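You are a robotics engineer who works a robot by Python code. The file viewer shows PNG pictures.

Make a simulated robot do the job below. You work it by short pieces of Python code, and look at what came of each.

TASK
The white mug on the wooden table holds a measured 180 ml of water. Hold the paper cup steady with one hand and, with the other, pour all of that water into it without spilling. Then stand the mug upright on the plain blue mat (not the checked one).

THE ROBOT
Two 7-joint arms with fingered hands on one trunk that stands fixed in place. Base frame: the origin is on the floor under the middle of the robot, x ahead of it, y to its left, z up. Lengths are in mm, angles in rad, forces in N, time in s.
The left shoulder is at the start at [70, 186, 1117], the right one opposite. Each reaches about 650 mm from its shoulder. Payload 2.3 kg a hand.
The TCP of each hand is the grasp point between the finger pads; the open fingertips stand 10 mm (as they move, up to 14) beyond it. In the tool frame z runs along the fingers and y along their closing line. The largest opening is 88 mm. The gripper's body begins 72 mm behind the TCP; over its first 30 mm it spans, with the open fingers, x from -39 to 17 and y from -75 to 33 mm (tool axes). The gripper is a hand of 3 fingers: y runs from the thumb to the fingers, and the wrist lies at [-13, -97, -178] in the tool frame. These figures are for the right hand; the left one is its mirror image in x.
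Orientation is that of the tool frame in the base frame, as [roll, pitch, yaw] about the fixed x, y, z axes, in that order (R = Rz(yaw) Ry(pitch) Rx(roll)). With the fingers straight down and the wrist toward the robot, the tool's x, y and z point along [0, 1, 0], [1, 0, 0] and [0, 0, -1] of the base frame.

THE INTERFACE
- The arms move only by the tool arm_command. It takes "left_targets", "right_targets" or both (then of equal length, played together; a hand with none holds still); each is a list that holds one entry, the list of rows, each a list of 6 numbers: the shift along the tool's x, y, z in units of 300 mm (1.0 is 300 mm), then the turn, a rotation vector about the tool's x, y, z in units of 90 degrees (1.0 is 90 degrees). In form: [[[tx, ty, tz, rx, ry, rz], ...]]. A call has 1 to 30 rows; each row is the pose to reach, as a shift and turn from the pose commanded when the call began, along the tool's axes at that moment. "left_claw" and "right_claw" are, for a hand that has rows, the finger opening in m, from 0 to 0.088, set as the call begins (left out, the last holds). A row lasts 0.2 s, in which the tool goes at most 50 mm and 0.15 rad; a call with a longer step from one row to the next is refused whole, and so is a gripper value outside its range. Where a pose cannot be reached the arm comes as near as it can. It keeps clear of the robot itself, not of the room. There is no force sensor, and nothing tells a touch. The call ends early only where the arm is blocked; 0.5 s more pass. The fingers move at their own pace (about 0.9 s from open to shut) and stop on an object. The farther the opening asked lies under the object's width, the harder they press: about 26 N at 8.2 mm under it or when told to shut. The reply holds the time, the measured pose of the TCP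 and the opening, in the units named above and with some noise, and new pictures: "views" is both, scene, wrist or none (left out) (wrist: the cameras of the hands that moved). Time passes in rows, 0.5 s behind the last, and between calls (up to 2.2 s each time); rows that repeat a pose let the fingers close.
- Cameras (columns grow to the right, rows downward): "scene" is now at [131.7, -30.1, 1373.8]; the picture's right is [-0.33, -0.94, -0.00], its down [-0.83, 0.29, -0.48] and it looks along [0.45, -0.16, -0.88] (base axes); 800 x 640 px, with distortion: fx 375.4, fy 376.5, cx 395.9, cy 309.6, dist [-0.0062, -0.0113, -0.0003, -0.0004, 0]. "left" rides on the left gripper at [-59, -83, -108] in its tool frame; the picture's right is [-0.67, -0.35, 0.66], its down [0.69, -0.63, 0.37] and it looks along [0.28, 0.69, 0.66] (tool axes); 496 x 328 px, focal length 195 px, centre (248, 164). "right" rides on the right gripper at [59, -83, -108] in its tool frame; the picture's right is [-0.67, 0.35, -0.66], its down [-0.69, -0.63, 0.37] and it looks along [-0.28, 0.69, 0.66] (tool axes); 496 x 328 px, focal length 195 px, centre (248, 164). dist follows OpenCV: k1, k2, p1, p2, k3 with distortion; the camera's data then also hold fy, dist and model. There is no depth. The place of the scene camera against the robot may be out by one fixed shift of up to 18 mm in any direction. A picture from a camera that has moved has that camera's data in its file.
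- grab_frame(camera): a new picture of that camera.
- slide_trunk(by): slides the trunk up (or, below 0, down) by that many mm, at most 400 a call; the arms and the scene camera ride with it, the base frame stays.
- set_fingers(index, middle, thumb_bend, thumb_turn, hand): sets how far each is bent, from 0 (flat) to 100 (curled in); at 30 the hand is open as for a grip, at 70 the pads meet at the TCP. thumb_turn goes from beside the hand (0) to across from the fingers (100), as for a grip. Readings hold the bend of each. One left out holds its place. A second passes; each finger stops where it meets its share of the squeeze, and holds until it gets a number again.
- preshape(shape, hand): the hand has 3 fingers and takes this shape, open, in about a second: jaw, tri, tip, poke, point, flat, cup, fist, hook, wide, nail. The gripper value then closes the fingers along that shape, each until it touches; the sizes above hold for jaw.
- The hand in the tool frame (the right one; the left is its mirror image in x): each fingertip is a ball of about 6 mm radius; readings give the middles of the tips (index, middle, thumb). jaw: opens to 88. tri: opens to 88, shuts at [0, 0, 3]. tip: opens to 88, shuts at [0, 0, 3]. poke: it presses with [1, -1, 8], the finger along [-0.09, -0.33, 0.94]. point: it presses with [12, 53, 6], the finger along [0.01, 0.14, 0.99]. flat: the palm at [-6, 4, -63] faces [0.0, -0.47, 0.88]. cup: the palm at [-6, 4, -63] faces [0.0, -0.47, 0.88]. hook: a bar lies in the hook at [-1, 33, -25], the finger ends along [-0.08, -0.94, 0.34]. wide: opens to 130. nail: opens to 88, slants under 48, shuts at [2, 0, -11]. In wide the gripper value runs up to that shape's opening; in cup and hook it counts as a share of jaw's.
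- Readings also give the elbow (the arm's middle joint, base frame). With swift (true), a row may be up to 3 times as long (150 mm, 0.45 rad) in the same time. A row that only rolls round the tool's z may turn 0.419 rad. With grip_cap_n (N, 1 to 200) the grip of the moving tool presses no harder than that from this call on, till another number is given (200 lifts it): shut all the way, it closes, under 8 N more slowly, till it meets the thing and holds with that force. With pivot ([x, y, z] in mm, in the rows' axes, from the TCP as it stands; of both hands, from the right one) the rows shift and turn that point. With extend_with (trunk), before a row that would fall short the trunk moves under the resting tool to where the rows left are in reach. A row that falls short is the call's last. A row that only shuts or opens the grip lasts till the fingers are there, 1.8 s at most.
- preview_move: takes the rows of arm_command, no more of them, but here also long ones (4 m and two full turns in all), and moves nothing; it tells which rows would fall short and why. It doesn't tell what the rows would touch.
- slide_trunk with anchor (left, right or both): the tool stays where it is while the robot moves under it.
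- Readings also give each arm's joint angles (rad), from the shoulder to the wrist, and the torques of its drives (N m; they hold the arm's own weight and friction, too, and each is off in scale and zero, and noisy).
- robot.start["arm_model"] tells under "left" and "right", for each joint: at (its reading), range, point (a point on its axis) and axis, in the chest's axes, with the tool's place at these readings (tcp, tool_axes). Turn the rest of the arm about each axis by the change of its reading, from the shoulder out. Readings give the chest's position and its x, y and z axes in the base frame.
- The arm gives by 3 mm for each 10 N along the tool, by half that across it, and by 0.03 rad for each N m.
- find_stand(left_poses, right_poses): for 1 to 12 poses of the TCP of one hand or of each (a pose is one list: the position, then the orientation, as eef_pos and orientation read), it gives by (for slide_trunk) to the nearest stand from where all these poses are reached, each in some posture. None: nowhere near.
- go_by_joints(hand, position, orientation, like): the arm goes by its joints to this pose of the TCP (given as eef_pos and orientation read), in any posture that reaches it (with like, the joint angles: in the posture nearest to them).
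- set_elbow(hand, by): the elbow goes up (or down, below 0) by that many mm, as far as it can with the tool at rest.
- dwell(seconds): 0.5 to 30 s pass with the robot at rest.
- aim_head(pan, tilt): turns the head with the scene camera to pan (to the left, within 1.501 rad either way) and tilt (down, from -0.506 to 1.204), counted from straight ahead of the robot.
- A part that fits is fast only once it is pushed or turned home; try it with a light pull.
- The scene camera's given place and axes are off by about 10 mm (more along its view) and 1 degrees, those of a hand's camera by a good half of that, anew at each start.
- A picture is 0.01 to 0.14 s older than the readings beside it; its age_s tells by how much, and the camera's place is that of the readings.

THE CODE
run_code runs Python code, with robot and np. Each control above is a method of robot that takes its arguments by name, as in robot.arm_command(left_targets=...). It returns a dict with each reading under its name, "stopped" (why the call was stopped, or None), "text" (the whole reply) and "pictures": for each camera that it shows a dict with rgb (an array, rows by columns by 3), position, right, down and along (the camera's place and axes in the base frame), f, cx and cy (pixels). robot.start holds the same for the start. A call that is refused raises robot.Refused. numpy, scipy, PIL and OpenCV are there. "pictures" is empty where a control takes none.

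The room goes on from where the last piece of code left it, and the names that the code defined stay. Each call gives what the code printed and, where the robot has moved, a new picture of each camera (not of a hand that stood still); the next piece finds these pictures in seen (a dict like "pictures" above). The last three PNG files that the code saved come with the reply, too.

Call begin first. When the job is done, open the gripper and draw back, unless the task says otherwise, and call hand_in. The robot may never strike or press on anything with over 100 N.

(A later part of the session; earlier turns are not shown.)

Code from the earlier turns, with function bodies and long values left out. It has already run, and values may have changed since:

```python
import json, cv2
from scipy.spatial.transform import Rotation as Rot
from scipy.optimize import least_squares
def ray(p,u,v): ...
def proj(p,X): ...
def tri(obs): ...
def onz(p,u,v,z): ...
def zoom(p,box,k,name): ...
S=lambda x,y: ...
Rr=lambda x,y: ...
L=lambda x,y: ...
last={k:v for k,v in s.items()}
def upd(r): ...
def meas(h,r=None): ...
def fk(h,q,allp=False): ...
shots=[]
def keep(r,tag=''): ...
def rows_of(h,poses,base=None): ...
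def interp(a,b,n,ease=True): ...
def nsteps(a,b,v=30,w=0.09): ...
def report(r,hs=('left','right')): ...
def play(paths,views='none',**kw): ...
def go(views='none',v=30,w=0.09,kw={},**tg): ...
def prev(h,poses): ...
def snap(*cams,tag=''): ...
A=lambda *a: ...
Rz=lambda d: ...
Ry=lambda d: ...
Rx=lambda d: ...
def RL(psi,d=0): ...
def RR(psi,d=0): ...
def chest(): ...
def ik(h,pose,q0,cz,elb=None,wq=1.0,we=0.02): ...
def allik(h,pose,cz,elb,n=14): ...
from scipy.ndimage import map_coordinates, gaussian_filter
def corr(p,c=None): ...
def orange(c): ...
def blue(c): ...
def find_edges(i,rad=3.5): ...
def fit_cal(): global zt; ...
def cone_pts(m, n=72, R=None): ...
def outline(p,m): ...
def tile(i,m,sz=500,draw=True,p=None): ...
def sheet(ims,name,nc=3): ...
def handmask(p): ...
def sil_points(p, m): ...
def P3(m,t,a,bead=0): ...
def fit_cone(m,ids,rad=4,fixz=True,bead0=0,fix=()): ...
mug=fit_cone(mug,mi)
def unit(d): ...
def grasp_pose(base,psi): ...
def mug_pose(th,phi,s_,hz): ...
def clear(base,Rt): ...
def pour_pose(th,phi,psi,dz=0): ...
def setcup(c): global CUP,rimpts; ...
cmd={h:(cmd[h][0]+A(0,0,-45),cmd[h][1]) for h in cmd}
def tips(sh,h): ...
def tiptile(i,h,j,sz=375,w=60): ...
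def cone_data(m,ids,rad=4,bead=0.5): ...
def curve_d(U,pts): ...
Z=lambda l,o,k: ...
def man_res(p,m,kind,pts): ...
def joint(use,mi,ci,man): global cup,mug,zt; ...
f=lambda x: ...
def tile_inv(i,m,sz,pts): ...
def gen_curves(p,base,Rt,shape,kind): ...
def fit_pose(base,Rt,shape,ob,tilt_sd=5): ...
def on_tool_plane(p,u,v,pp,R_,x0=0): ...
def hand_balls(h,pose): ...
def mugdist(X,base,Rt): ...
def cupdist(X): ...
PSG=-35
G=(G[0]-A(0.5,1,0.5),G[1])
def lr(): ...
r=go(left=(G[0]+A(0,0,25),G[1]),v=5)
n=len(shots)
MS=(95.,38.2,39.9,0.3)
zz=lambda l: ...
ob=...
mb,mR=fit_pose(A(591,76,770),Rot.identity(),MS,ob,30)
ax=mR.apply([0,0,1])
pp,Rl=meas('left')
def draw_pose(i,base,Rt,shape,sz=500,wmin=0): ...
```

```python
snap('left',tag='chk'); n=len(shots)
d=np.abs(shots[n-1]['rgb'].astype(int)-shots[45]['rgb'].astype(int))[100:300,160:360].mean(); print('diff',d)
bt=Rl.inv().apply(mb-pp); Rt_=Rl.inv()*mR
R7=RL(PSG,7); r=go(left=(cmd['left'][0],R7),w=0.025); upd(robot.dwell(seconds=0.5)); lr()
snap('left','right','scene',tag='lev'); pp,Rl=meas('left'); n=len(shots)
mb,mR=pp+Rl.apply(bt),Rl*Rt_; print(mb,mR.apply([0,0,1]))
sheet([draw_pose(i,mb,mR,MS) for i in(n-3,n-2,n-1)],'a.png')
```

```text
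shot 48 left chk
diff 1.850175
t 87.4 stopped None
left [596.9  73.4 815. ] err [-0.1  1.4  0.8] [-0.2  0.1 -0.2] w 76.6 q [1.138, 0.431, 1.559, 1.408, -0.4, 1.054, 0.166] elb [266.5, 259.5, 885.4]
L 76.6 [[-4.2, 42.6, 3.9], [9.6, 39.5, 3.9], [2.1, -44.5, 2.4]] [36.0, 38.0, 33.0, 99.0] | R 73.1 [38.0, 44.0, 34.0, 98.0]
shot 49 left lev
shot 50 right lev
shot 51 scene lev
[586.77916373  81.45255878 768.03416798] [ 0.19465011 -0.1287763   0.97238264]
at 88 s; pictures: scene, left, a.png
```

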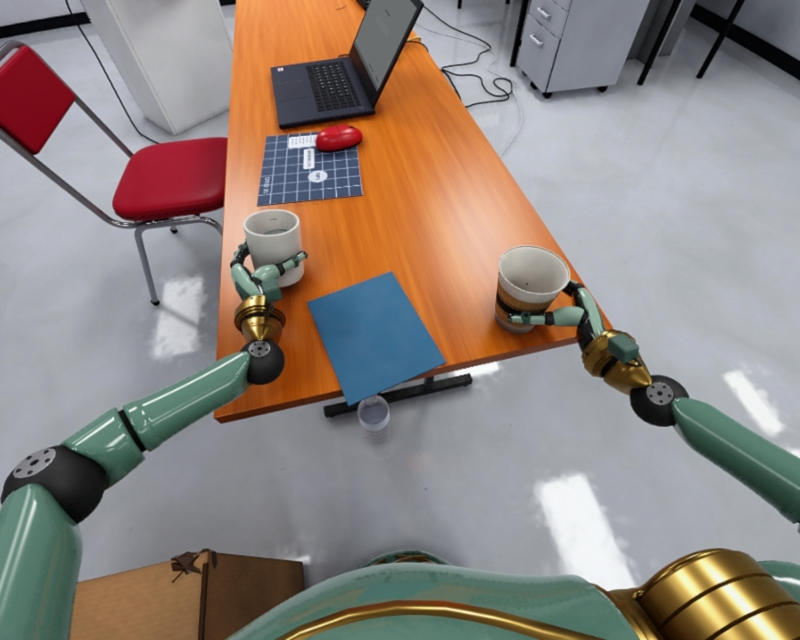

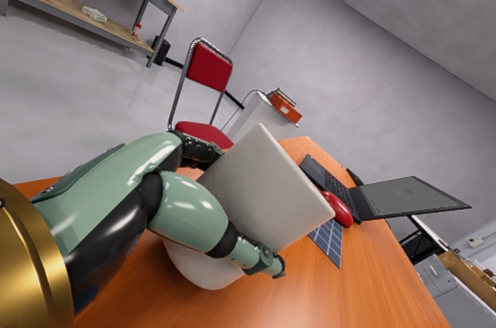

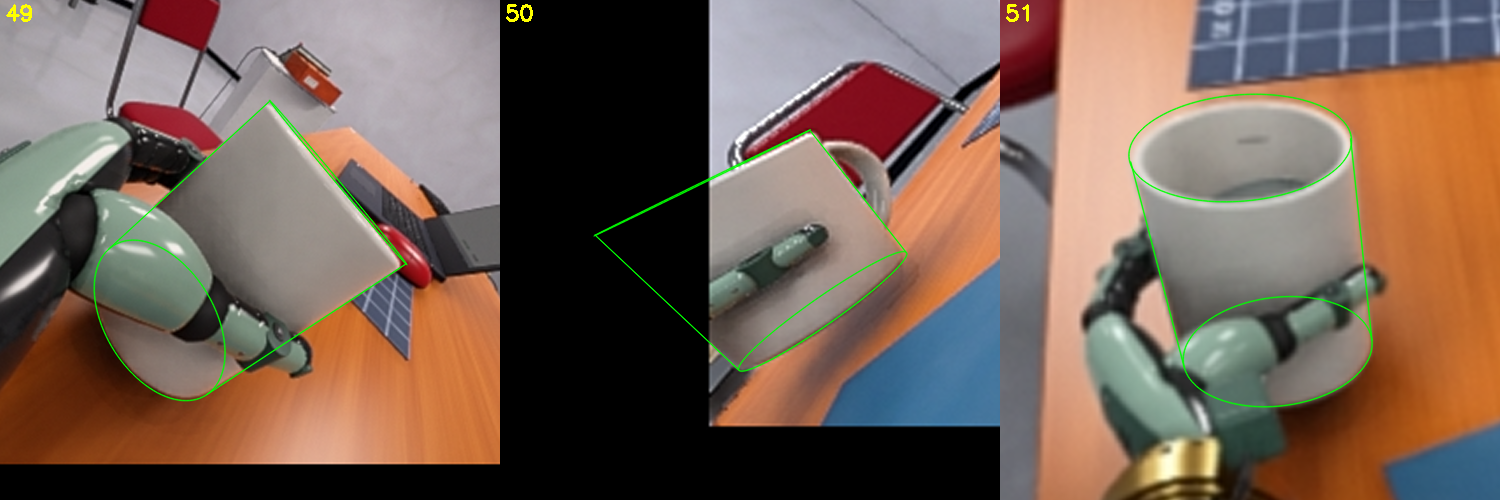

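```python
c0=cmd['left'][0]; u=unit(PSG); path=interp(cmd['left'],(c0-A(0,0,10),R7),6)
def arc(t): t=np.radians(t); return A(-36*np.cos(t)+48*np.sin(t),36*np.sin(t)+48*np.cos(t))
for t in np.linspace(13.5,0,11)[1:]:
    d=arc(t)-arc(13.5); path.append((c0-A(0,0,10)+u*d[0]+A(0,0,d[1]),R7))
r=play({'left':path}); upd(robot.dwell(seconds=0.5)); lr(); snap('left','right','scene',tag='down'); n=len(shots)
mb=A(585,82,749)
sheet([draw_pose(i,mb,Rot.identity(),MS) for i in(n-3,n-2,n-1)],'a.png')
```

```text
t 91.6 stopped None
left [587.6  80.  799.4] err [0.6 1.  2.3] [-0.2 -0.2 -0.2] w 77.0 q [1.096, 0.454, 1.534, 1.417, -0.463, 1.065, 0.225] elb [259.6, 266.7, 877.3]
L 77.9 [[-4.2, 42.6, 3.9], [8.7, 40.3, 4.8], [0.1, -44.3, 3.0]] [36.0, 38.0, 33.0, 98.0] | R 73.1 [38.0, 44.0, 34.0, 98.0]
shot 52 left down
shot 53 right down
shot 54 scene down
at 92 s; pictures: scene, left, a.png
```

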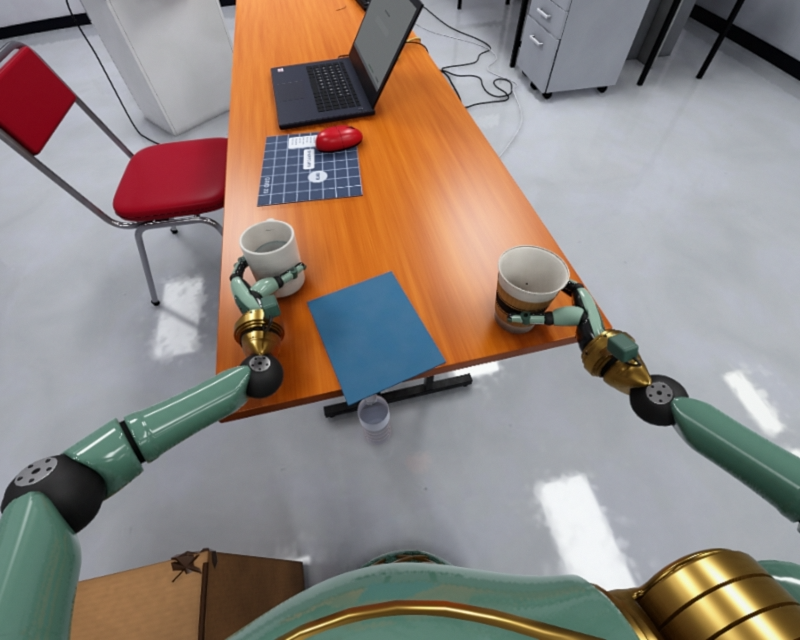

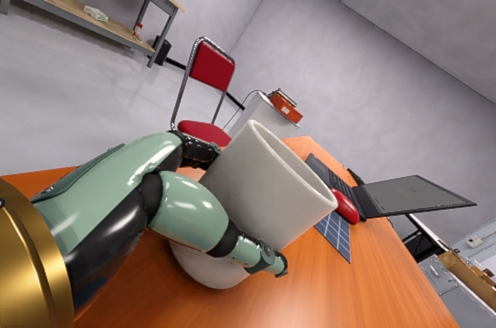

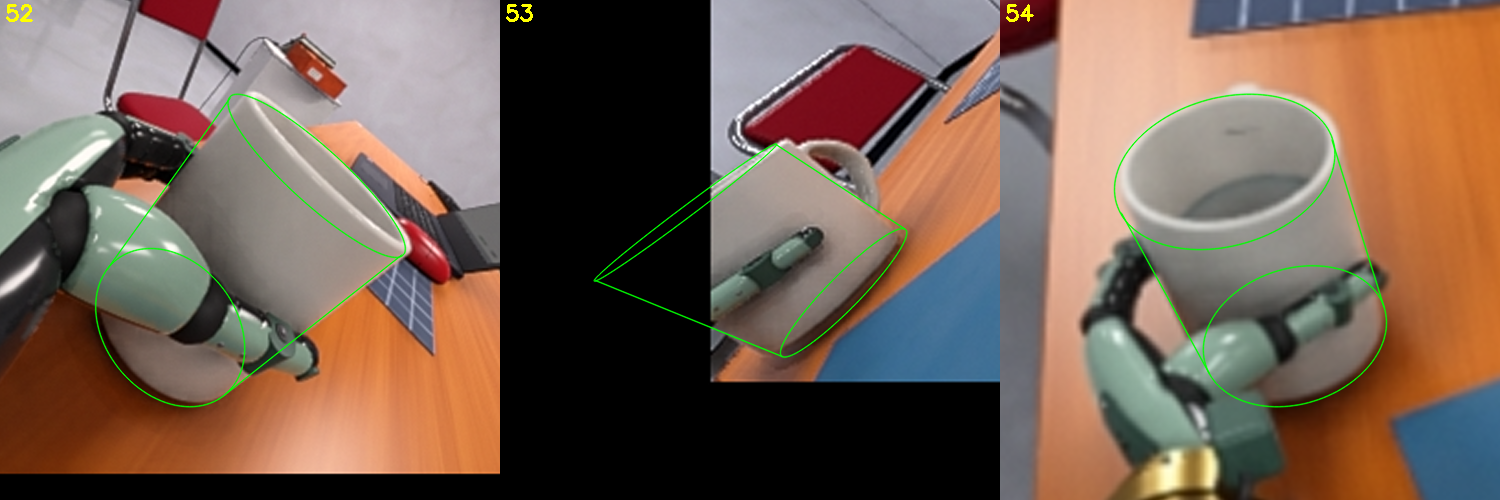

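```python
c1=(cmd['left'][0]-u*3.5-A(0,0,1.5),R7)
r=play({'left':interp(cmd['left'],c1,5)})
r=play({'left':[c1]*6},grip_cap_n=3); lr()
r=play({'left':[c1]*6},left_claw=0.095); r=play({'left':[c1]*5},left_claw=0.128); lr()
snap('left','right','scene',tag='rel'); n=len(shots)
m2=mug.copy(); m2[:2]=[585,82]; m2=fit_cone(m2,[n-3,n-2,n-1],rad=7,fix=(3,4,5))
sheet([draw_pose(i,m2[:3],Rot.identity(),MS) for i in(n-3,n-2,n-1)],'a.png')
```

```text
t 93.4 stopped None
left [583.8  82.2 797.5] err [-0.4  1.2  1.9] [-0.2 -0.4 -0.2] w 78.1 q [1.091, 0.464, 1.531, 1.435, -0.471, 1.072, 0.23] elb [257.1, 269.0, 877.8]
t 94.9 stopped None
left [584.5  81.8 797. ] err [0.3 0.8 1.4] [-0.1 -0.1 -0.1] w 77.8 q [1.094, 0.468, 1.529, 1.438, -0.463, 1.072, 0.223] elb [256.4, 267.9, 876.0]
L 77.8 [[-4.6, 44.9, 3.6], [8.2, 41.1, 3.9], [-0.9, -46.9, 1.2]] [35.0, 38.0, 32.0, 98.0] | R 73.1 [38.0, 44.0, 34.0, 98.0]
t 97.4 stopped None
left [584.4  81.5 796.6] err [0.2 0.5 1. ] [-0.2 -0.  -0.3] w 96.5 q [1.094, 0.466, 1.531, 1.436, -0.459, 1.07, 0.222] elb [259.9, 270.0, 881.0]
t 99.0 stopped None
left [584.4  81.6 796.7] err [0.2 0.6 1.1] [-0.2 -0.  -0.3] w 128.4 q [1.094, 0.466, 1.531, 1.436, -0.459, 1.07, 0.222] elb [259.9, 270.0, 881.0]
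L 128.4 [[-4.6, 68.7, -12.6], [10.0, 70.1, -9.7], [0.0, -70.5, -12.6]] [14.0, 16.0, 0.0, 100.0] | R 73.1 [38.0, 44.0, 34.0, 98.0]
shot 55 left rel
shot 56 right rel
shot 57 scene rel
[579.2  82.9 749.4  95.4  37.7  39.9] bead 0.3 55 res 0.6359889603750344
at 99 s; pictures: scene, left, a.png
```

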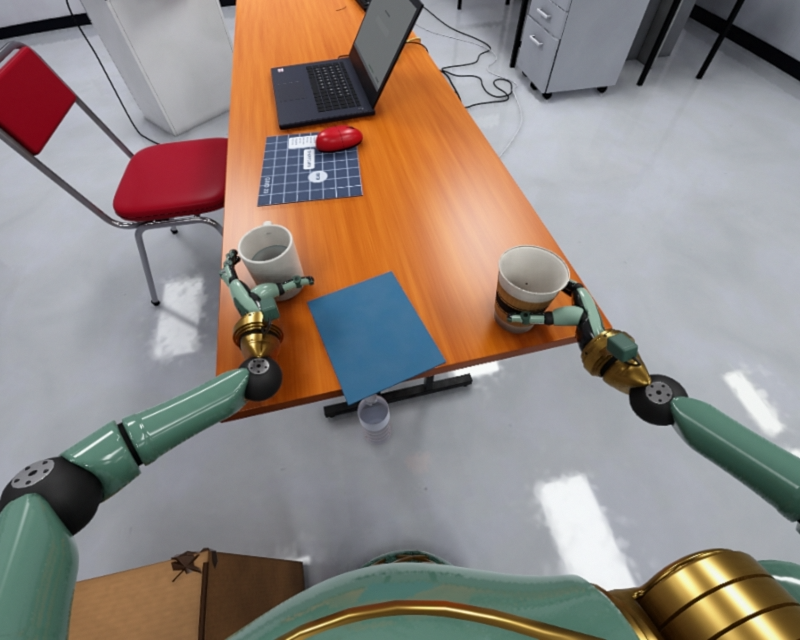

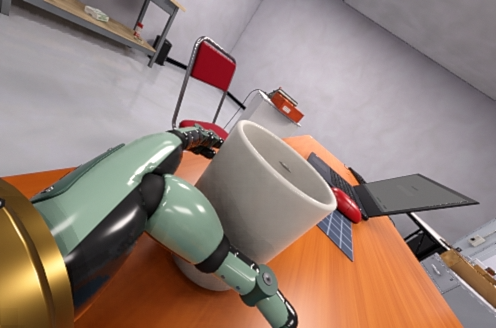

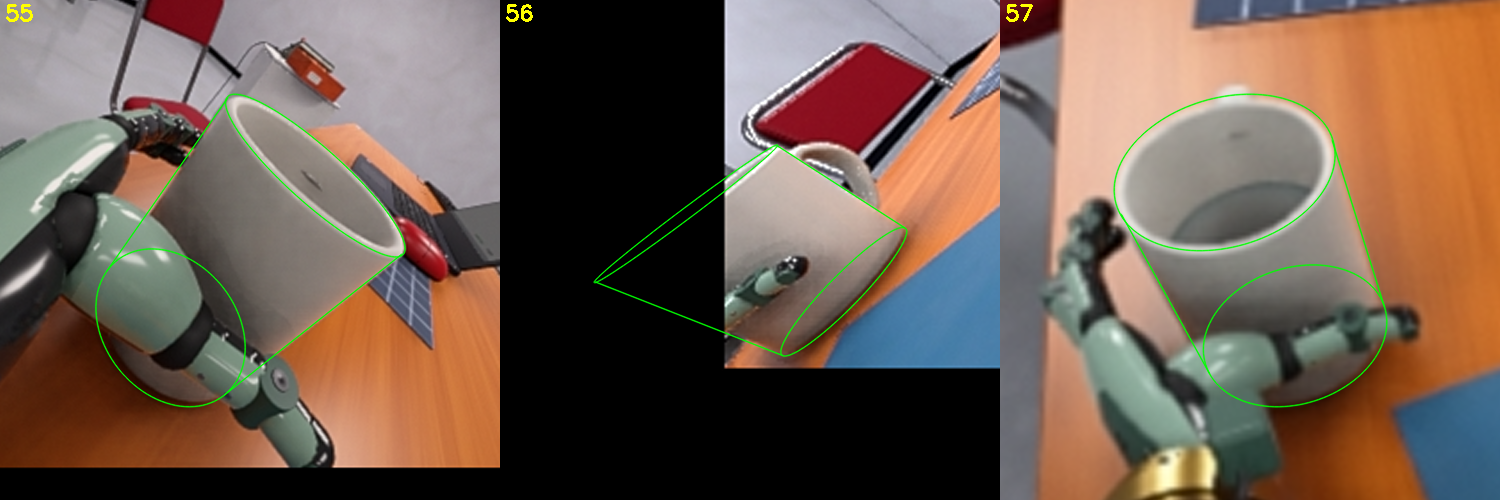

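```python
MB=A(579.5,83,749)
for i,(u_,v_) in[(57,(267,222.5))]:
    X=onz(corr(shots[i]),u_,v_,825); print(X,np.degrees(np.arctan2(*(X-MB)[1::-1])),np.hypot(*(X-MB)[:2]))
def gp(psi,dep,pit=5,gh=51,oy=0):
    R=RL(psi,pit); return MB+A(0,0,gh-1)+R.apply([0,-oy,dep])-A(0.2,0.8,0),R
PSG=-20
path=interp(cmd['left'],gp(PSG,5),10); prev('left',path+[gp(PSG,20)])
r=play({'left':path}); snap('left',tag='d5')
r=go(left=gp(PSG,14,oy=-1),v=3); snap('left',tag='d14')
r=go(left=gp(PSG,19,oy=-2),v=2); upd(robot.dwell(seconds=0.5)); snap('left','right','scene',tag='d19'); n=len(shots)
sheet([draw_pose(i,MB,Rot.identity(),MS) for i in range(n-5,n)],'a.png')
```

```text
[643.85919237  84.89948121 825.        ] 1.6905226650874683 64.38721667742949
every row is in reach
left fingertips at the last pose, as now bent (base frame): [[611.0, 146.0, 805.0], [612.0, 146.0, 790.0], [562.0, 15.0, 800.0]]
t 101.3 stopped None
left [583.2  81.7 799.7] err [-0.8  1.2  1.1] [-0.3 -0.2 -0.3] w 128.4 q [1.059, 0.265, 1.571, 1.295, -0.431, 1.372, 0.201] elb [269.0, 223.2, 862.1]
shot 58 left d5
t 102.5 stopped None
left [592.7  80.2 799.2] err [-0.   1.8  1.4] [-0.3 -0.2 -0.3] w 128.4 q [1.07, 0.23, 1.571, 1.216, -0.428, 1.33, 0.215] elb [270.7, 215.1, 866.3]
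shot 59 left d14
t 103.8 stopped None
left [598.   78.5 799.9] err [0.2 0.9 2.6] [-0.3 -0.2 -0.3] w 128.3 q [1.075, 0.215, 1.571, 1.176, -0.424, 1.306, 0.222] elb [271.1, 212.1, 869.1]
shot 60 left d19
shot 61 right d19
shot 62 scene d19
at 104 s; pictures: scene, left, a.png
```

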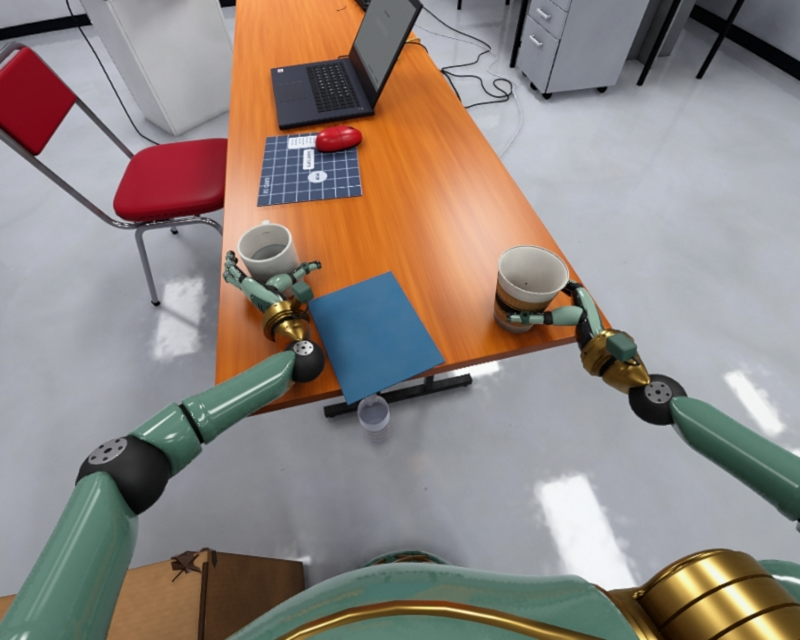

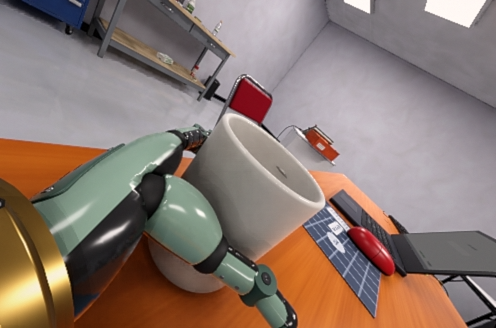

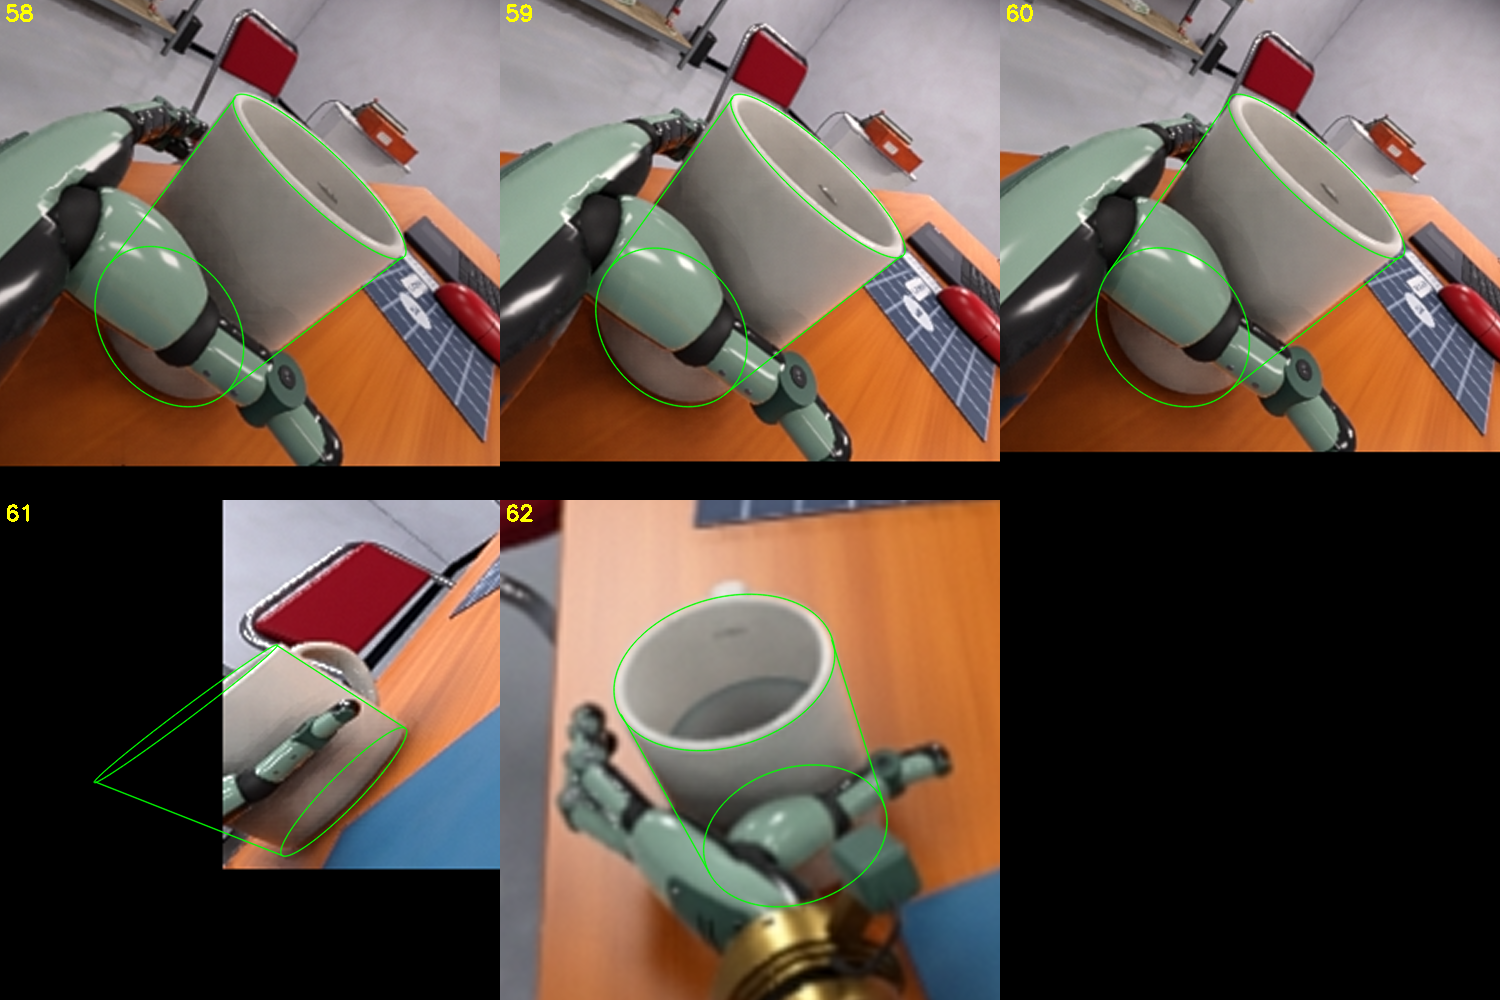

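```python
r=play({'left':[cmd['left']]*14},left_claw=0.0,grip_cap_n=6); lr(); snap('left','scene',tag='w6')
r=play({'left':[cmd['left']]*10},left_claw=0.0,grip_cap_n=200); lr()
snap('left','scene','right',tag='wgrip'); n=len(shots)
sheet([draw_pose(i,MB,Rot.identity(),MS) for i in range(n-5,n)],'a.png')
```

```text
t 108.4 stopped None
left [598.3  78.4 799.5] err [0.5 0.8 2.2] [-0.2 -0.  -0.5] w 100.8 q [1.075, 0.213, 1.571, 1.176, -0.424, 1.306, 0.222] elb [271.1, 212.1, 869.1]
L 100.8 [[-5.1, 46.7, 3.2], [9.4, 35.7, 3.1], [0.5, -69.6, -11.4]] [32.0, 43.0, 0.0, 100.0] | R 73.0 [38.0, 44.0, 34.0, 98.0]
shot 63 left w6
shot 64 scene w6
t 110.8 stopped None
left [598.4  79.2 799.8] err [0.6 1.6 2.5] [ 0.  -0.3 -0.1] w 99.5 q [1.075, 0.211, 1.569, 1.175, -0.429, 1.311, 0.222] elb [271.1, 212.1, 869.1]
L 99.5 [[-4.1, 42.9, 5.6], [9.5, 33.7, 3.7], [1.0, -65.4, -9.4]] [35.0, 45.0, 5.0, 97.0] | R 73.0 [38.0, 44.0, 34.0, 98.0]
shot 65 left wgrip
shot 66 scene wgrip
shot 67 right wgrip
at 111 s; pictures: scene, left, a.png
```

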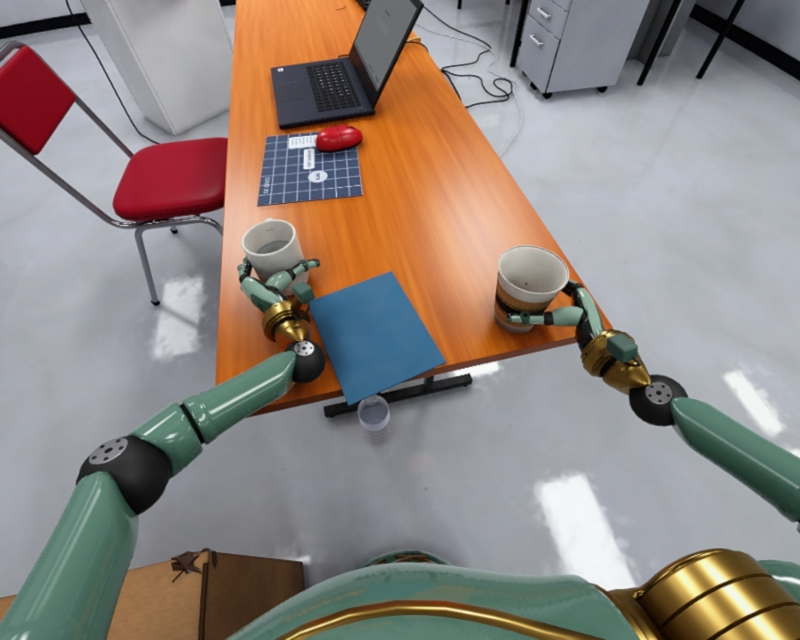

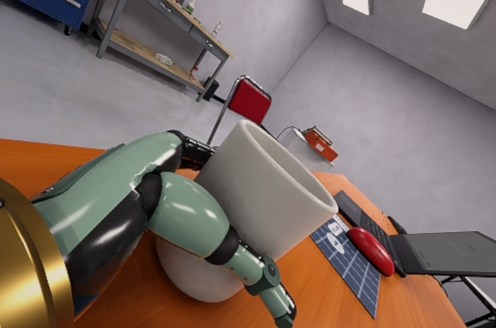

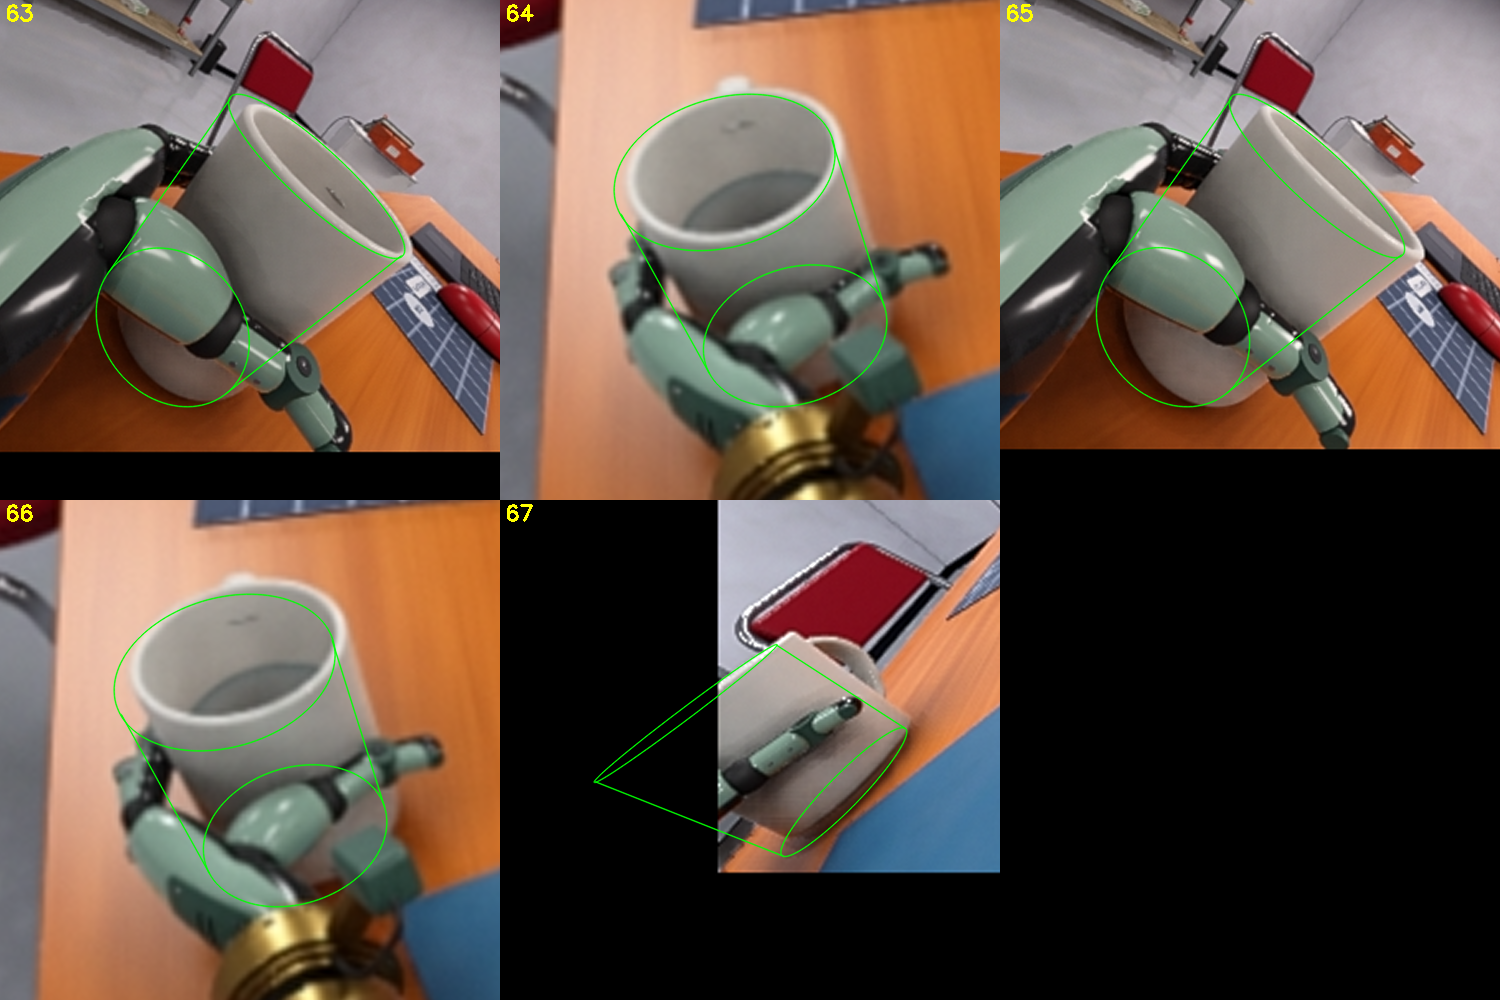

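```python
def model_samples(p,base,Rt,shape):
    h,rb,rt,bead=shape; C=Rt.inv().apply(p['position']-base); a0=np.arctan2(C[1],C[0]); rc=rb+(rt-rb)*C[2]/h; dd=np.hypot(C[0],C[1])
    al=np.arccos(min(.97,rc/dd)); out=[]
    top=np.linspace(al+.03,2*np.pi-al-.03,26) if C[2]>h else np.linspace(-al+.03,al-.03,20)
    for a_ in top: out.append((1.,a0+a_,0))
    if C[2]>0:
        for a_ in np.linspace(-al+.25,al-.25,10): out.append((0.,a0+a_,0))
    for t in np.linspace(.15,.95,13): out+=[(t,a0+al,1),(t,a0-al,1)]
    return np.array(out)
def mp(base,Rt,shape,t,a_):
    h,rb,rt,bead=shape; r_=rb+(rt-rb)*t+bead*(t==1)-2.0*(t==0)
    return base+Rt.apply(np.stack([r_*np.cos(a_),r_*np.sin(a_),h*t+0.8*(t==0)],1))
def autofit(base,Rt,shape,ids,rads=(9,6,4,3,2.5),prior=(15,12),verbose=True):
    b0,R0=base.copy(),Rt
    for rad in rads:
        dat=[]
        for i in ids:
            p=corr(shots[i]); im=p['rgb'].astype(float); H,W=im.shape[:2]; hm=handmask(p) if p['cam']=='left' else np.zeros((H,W),np.uint8)
            if p['cam']=='left': cv2.fillPoly(hm,[np.array([(215,225),(250,235),(300,290),(305,328),(270,328),(200,275)],np.int32)],1); hm[140:185,215:]=0
            sm=model_samples(p,base,Rt,shape); cc=proj(p,base+Rt.apply([0,0,shape[0]/2]))[0]
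            U=proj(p,mp(base,Rt,shape,sm[:,0],sm[:,1])); U2=proj(p,mp(base,Rt,shape,sm[:,0]+.01*sm[:,2],sm[:,1]+.01*(1-sm[:,2]))); rows=[]
            rd=rad*(0.55 if p['cam']=='scene' else 1)+.5
            for (t,a_,_),u_,u2 in zip(sm,U,U2):
                if not(rd+2<u_[0]<W-rd-3 and rd+2<u_[1]<H-rd-3) or hm[int(u_[1]),int(u_[0])]: continue
                d=(u2-u_)/np.linalg.norm(u2-u_); nn=np.array([-d[1],d[0]]); nn*=np.sign(nn@(u_-cc)); ss=np.arange(-rd-1.5,rd+1.51,.25)
                c=np.mean([np.stack([map_coordinates(im[...,k],[u_[1]+ss*nn[1]+o*d[1],u_[0]+ss*nn[0]+o*d[0]],order=1) for k in range(3)],1) for o in(-1,0,1)],0)
                ci_,co=c[:-8],c[8:]; g=np.linalg.norm(co-ci_,axis=1)+np.abs((co[:,0]-co[:,2])-(ci_[:,0]-ci_[:,2]))
                ok=(np.ptp(ci_,axis=1)<0.33*ci_.max(1))&(ci_[:,0]>=ci_[:,1]-2)&(ci_.max(1)>70)&~((co[:,1]>co[:,0]+6)&(co[:,1]>co[:,2]+2))
                g=g*ok; k=np.argmax(g)
                if g[k]<25: continue
                rows.append((t,a_,*(u_+nn*ss[k+4]),*nn))
            if rows: dat.append((p,np.array(rows)))
        Rc=Rt
        def f(x):
            R_=Rc*Rot.from_rotvec([x[3],x[4],0])
            return np.concatenate([((proj(p,mp(x[:3],R_,shape,r_[:,0],r_[:,1]))-r_[:,2:4])*r_[:,4:]).sum(1) for p,r_ in dat]+[(x[:3]-b0)/prior[0],(R_.apply([0,0,1])-R0.apply([0,0,1]))/np.radians(prior[1])])
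        rs=least_squares(f,np.r_[base,0,0],loss='cauchy',f_scale=max(.7,rad/4),x_scale=[1,1,1,.02,.02]); base=rs.x[:3]; Rt=Rc*Rot.from_rotvec([rs.x[3],rs.x[4],0])
    if verbose: print('base',base.round(1),'axis',Rt.apply([0,0,1]).round(3),'n',len(rs.fun),'med',np.median(np.abs(rs.fun)).round(2))
    return base,Rt
def inhand(i,base,Rt):
    pp,Rl=shots[i]['pose']; b=Rl.inv().apply(base-pp); ax=Rl.inv().apply(Rt.apply([0,0,1])); c=b-ax*b[0]/ax[0]
    print('  in hand: centre y,z',c[1:].round(1),'grip height',round(-b[0]/ax[0],1),'lean y,z deg',np.degrees(ax[1:]).round(1)); return b,Rl.inv()*Rt
for ids,b_ in(([60,61,62],MB),([63,64],MB+A(4,-4,0)),([65,66,67],MB+A(7,-7,2))):
    mb,mR=autofit(b_,Rot.identity(),MS,ids); inhand(ids[0],mb,mR)
sheet([draw_pose(i,mb,mR,MS) for i in(65,66,67)],'a.png')
```

```text
base [582.3  84.8 749.4] axis [-0.002 -0.005  1.   ] n 121 med 0.52
  in hand: centre y,z [  0.1 -17.2] grip height 51.9 lean y,z deg [-0.4 -5. ]
base [578.9  80.5 751.2] axis [ 0.037 -0.006  0.999] n 89 med 0.61
  in hand: centre y,z [ -4.5 -17.1] grip height 49.8 lean y,z deg [ 0.3 -2.8]
base [582.4  76.9 752.3] axis [0.069 0.012 0.998] n 132 med 0.46
  in hand: centre y,z [ -6.  -11.3] grip height 48.5 lean y,z deg [ 2.1 -1.2]
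at 111 s; pictures: a.png
```

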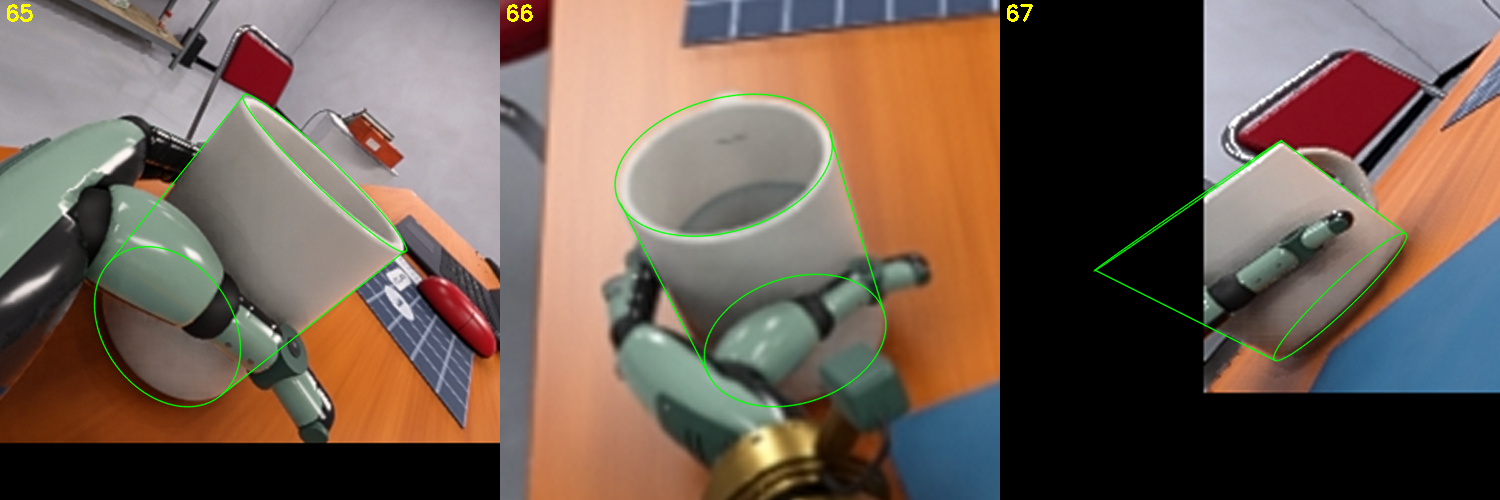

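```python
bt,Rt_=inhand(65,mb,mR); Gc=cmd['left']
def check(tag,cams=('left','scene','right'),fitc=2):
    snap(*cams,tag=tag); n=len(shots); ids=list(range(n-len(cams),n)); pp,Rl=shots[ids[0]]['pose']
    b,R_=autofit(pp+Rl.apply(bt),Rl*Rt_,MS,ids[:fitc]); o=inhand(ids[0],b,R_); lr()
    return ids,b,R_,o
r=go(left=(Gc[0]+A(0,0,25),Gc[1]),v=4); upd(robot.dwell(seconds=2))
ids,mb,mR,o=check('lift2')
sheet([draw_pose(i,mb,mR,MS) for i in ids],'a.png')
```

```text
in hand: centre y,z [ -6.  -11.3] grip height 48.5 lean y,z deg [ 2.1 -1.2]
t 113.2 stopped None
left [599.2  79.  823.1] err [1.4 1.4 0.8] [-0.2 -0.1 -0.3] w 97.4 q [1.124, 0.257, 1.59, 1.288, -0.374, 1.354, 0.152] elb [276.1, 223.5, 878.5]
shot 68 left lift2
shot 69 scene lift2
shot 70 right lift2
base [580.   76.7 774.1] axis [ 0.097 -0.001  0.995] n 101 med 0.3
  in hand: centre y,z [ -7.1 -12.7] grip height 50.4 lean y,z deg [1.8 0.5]
L 97.1 [[-3.1, 36.4, 5.0], [10.1, 32.2, 4.6], [0.5, -67.2, -8.8]] [40.0, 46.0, 1.0, 97.0] | R 73.0 [38.0, 44.0, 34.0, 98.0]
at 115 s; pictures: scene, left, a.png
```

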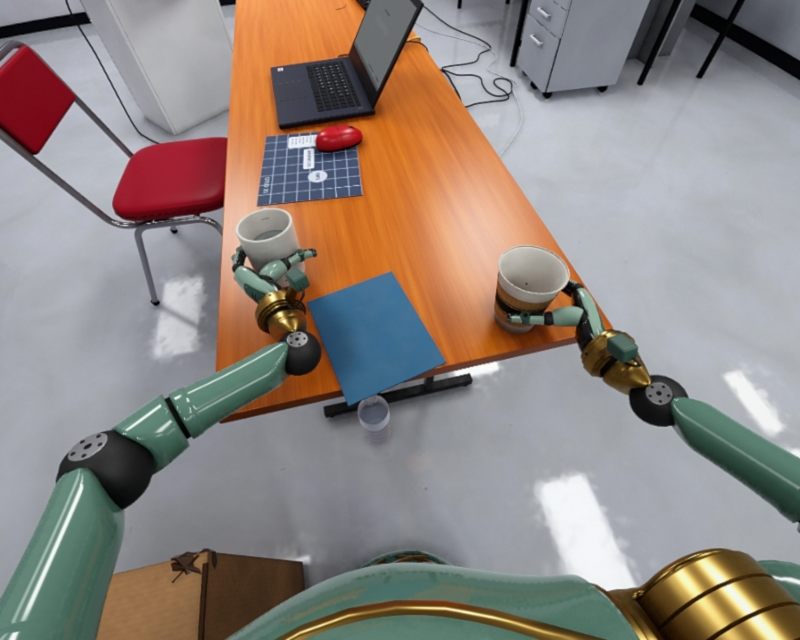

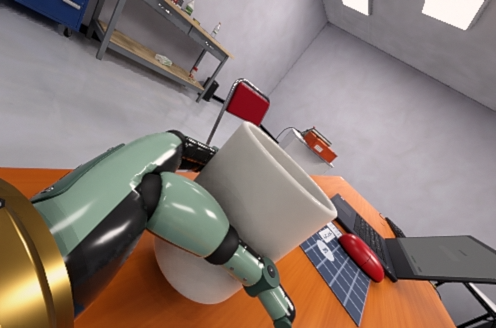

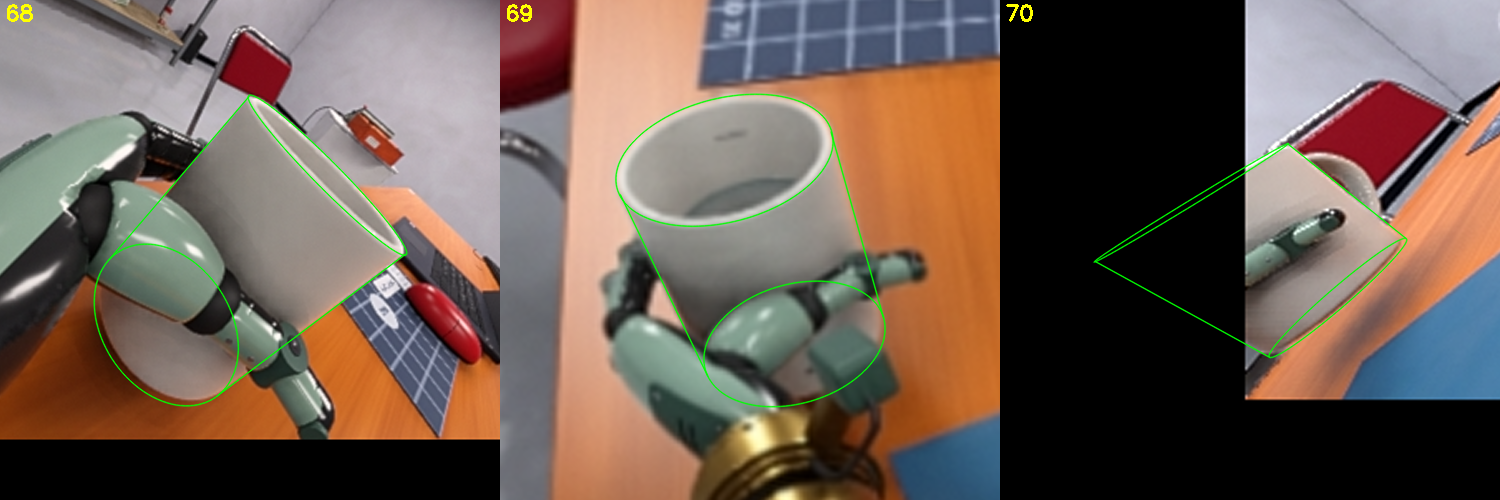

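```python
def set_inhand(o):
    global bt,Rt_,Rmt
    bt,Rt_=o; z=Rt_.apply([0,0,1]); x=A(0,0,1)-z*z[2]; x/=np.linalg.norm(x); Rmt=Rot.from_matrix(np.array([x,np.cross(z,x),z]).T); Rt_=Rmt
set_inhand(o)
def hand_for(base,Rt,psi):
    R=Rt*Rz(psi)*Rmt.inv(); return base-R.apply(bt),R
def tilted(center,th,phi,psi):
    Rt=Rot.from_rotvec(np.cross([0,0,1],unit(phi))*np.radians(th)); return hand_for(center-Rt.apply([0,0,48]),Rt,psi)
cen=A(560,40,870)
r=go(left=tilted(cen,0,0,-45),v=10,w=0.05)
ids,mb,mR,o=check('lev0',('left','scene'))
e=lambda n:(1-np.cos(np.pi*np.arange(1,n+1)/n))/2
r=play({'left':[tilted(cen,30*t,-45-56,-45) for t in e(20)]}); upd(robot.dwell(seconds=2))
ids2,mb2,mR2,o2=check('t30',('left','scene'))
sheet([draw_pose(i,mb,mR,MS) for i in ids]+[draw_pose(i,mb2,mR2,MS) for i in ids2],'a.png',2)
```

```text
t 118.5 stopped None
left [574.5  36.9 874.2] err [0.5 0.9 1.5] [-0.3 -0.1  0.2] w 97.0 q [1.197, 0.496, 1.574, 1.6, -0.478, 1.009, 0.195] elb [267.4, 275.1, 899.9]
shot 71 left lev0
shot 72 scene lev0
base [559.4  40.9 823.6] axis [ 0.019 -0.023  1.   ] n 103 med 0.39
  in hand: centre y,z [ -7.9 -12. ] grip height 50.2 lean y,z deg [1.5 2.4]
L 97.0 [[-3.6, 35.8, 4.5], [10.1, 32.2, 4.6], [0.5, -67.2, -8.8]] [40.0, 46.0, 2.0, 97.0] | R 73.0 [38.0, 44.0, 34.0, 98.0]
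t 122.7 stopped None
left [573.8  35.4 872.3] err [0.  0.6 0.6] [-0.2 -0.1 -0.2] w 96.2 q [1.363, 0.511, 1.389, 1.628, -0.435, 1.038, -0.192] elb [275.6, 276.1, 930.3]
shot 73 left t30
shot 74 scene t30
base [569.3  61.2 827.3] axis [-0.156 -0.475  0.866] n 90 med 0.35
  in hand: centre y,z [-7.9 -9.8] grip height 51.0 lean y,z deg [-0.1 -2.4]
L 96.4 [[-6.2, 36.2, 4.8], [10.8, 30.0, 5.6], [1.6, -68.2, -9.7]] [40.0, 46.0, 0.0, 98.0] | R 73.0 [38.0, 44.0, 34.0, 98.0]
at 125 s; pictures: scene, left, a.png
```

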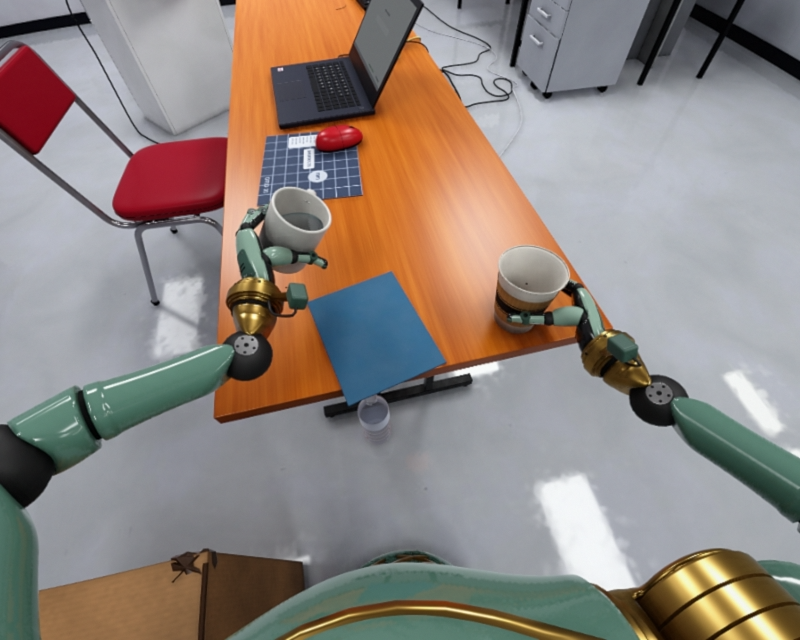

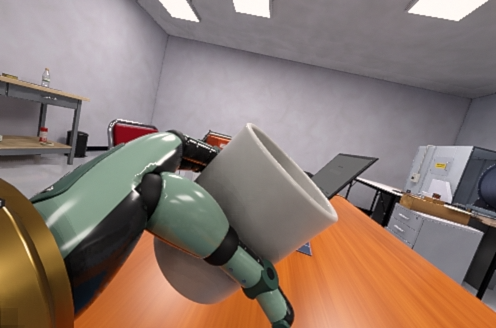

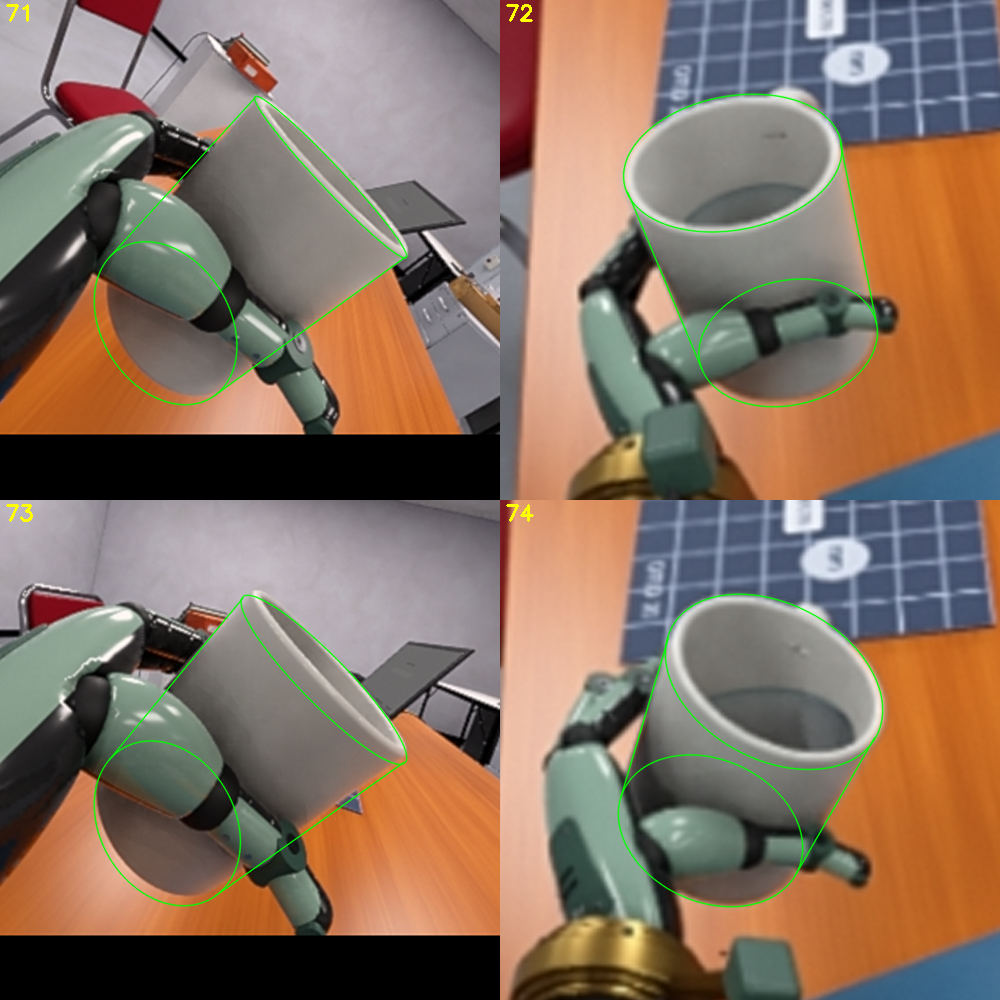

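```python
def crops(ids,box=(140,105,360,315),k=3.5,name='a.png',nc=2):
    ims=[]
    for i in ids:
        im=cv2.resize(shots[i]['rgb'][box[1]:box[3],box[0]:box[2]],None,fx=k,fy=k,interpolation=cv2.INTER_CUBIC); im=im.copy()
        pp,Rl=shots[i]['pose']
        for kind in('rim','wall'):
            q=(gen_curves(corr(shots[i]),pp+Rl.apply(bt),Rl*Rt_,MS,kind)-box[:2]+.5)*k-.5
            for qq in([q] if kind=='rim' else [q[:2],q[2:]]): cv2.polylines(im,[np.round(qq*16).astype(np.int32)],False,(0,255,0),1,cv2.LINE_AA,4)
        cv2.putText(im,str(i),(5,20),0,.7,(255,255,0),2); ims.append(im)
    sheet(ims,name,nc)
crops([65,68,71,73])
```

```text
at 125 s; pictures: a.png
```

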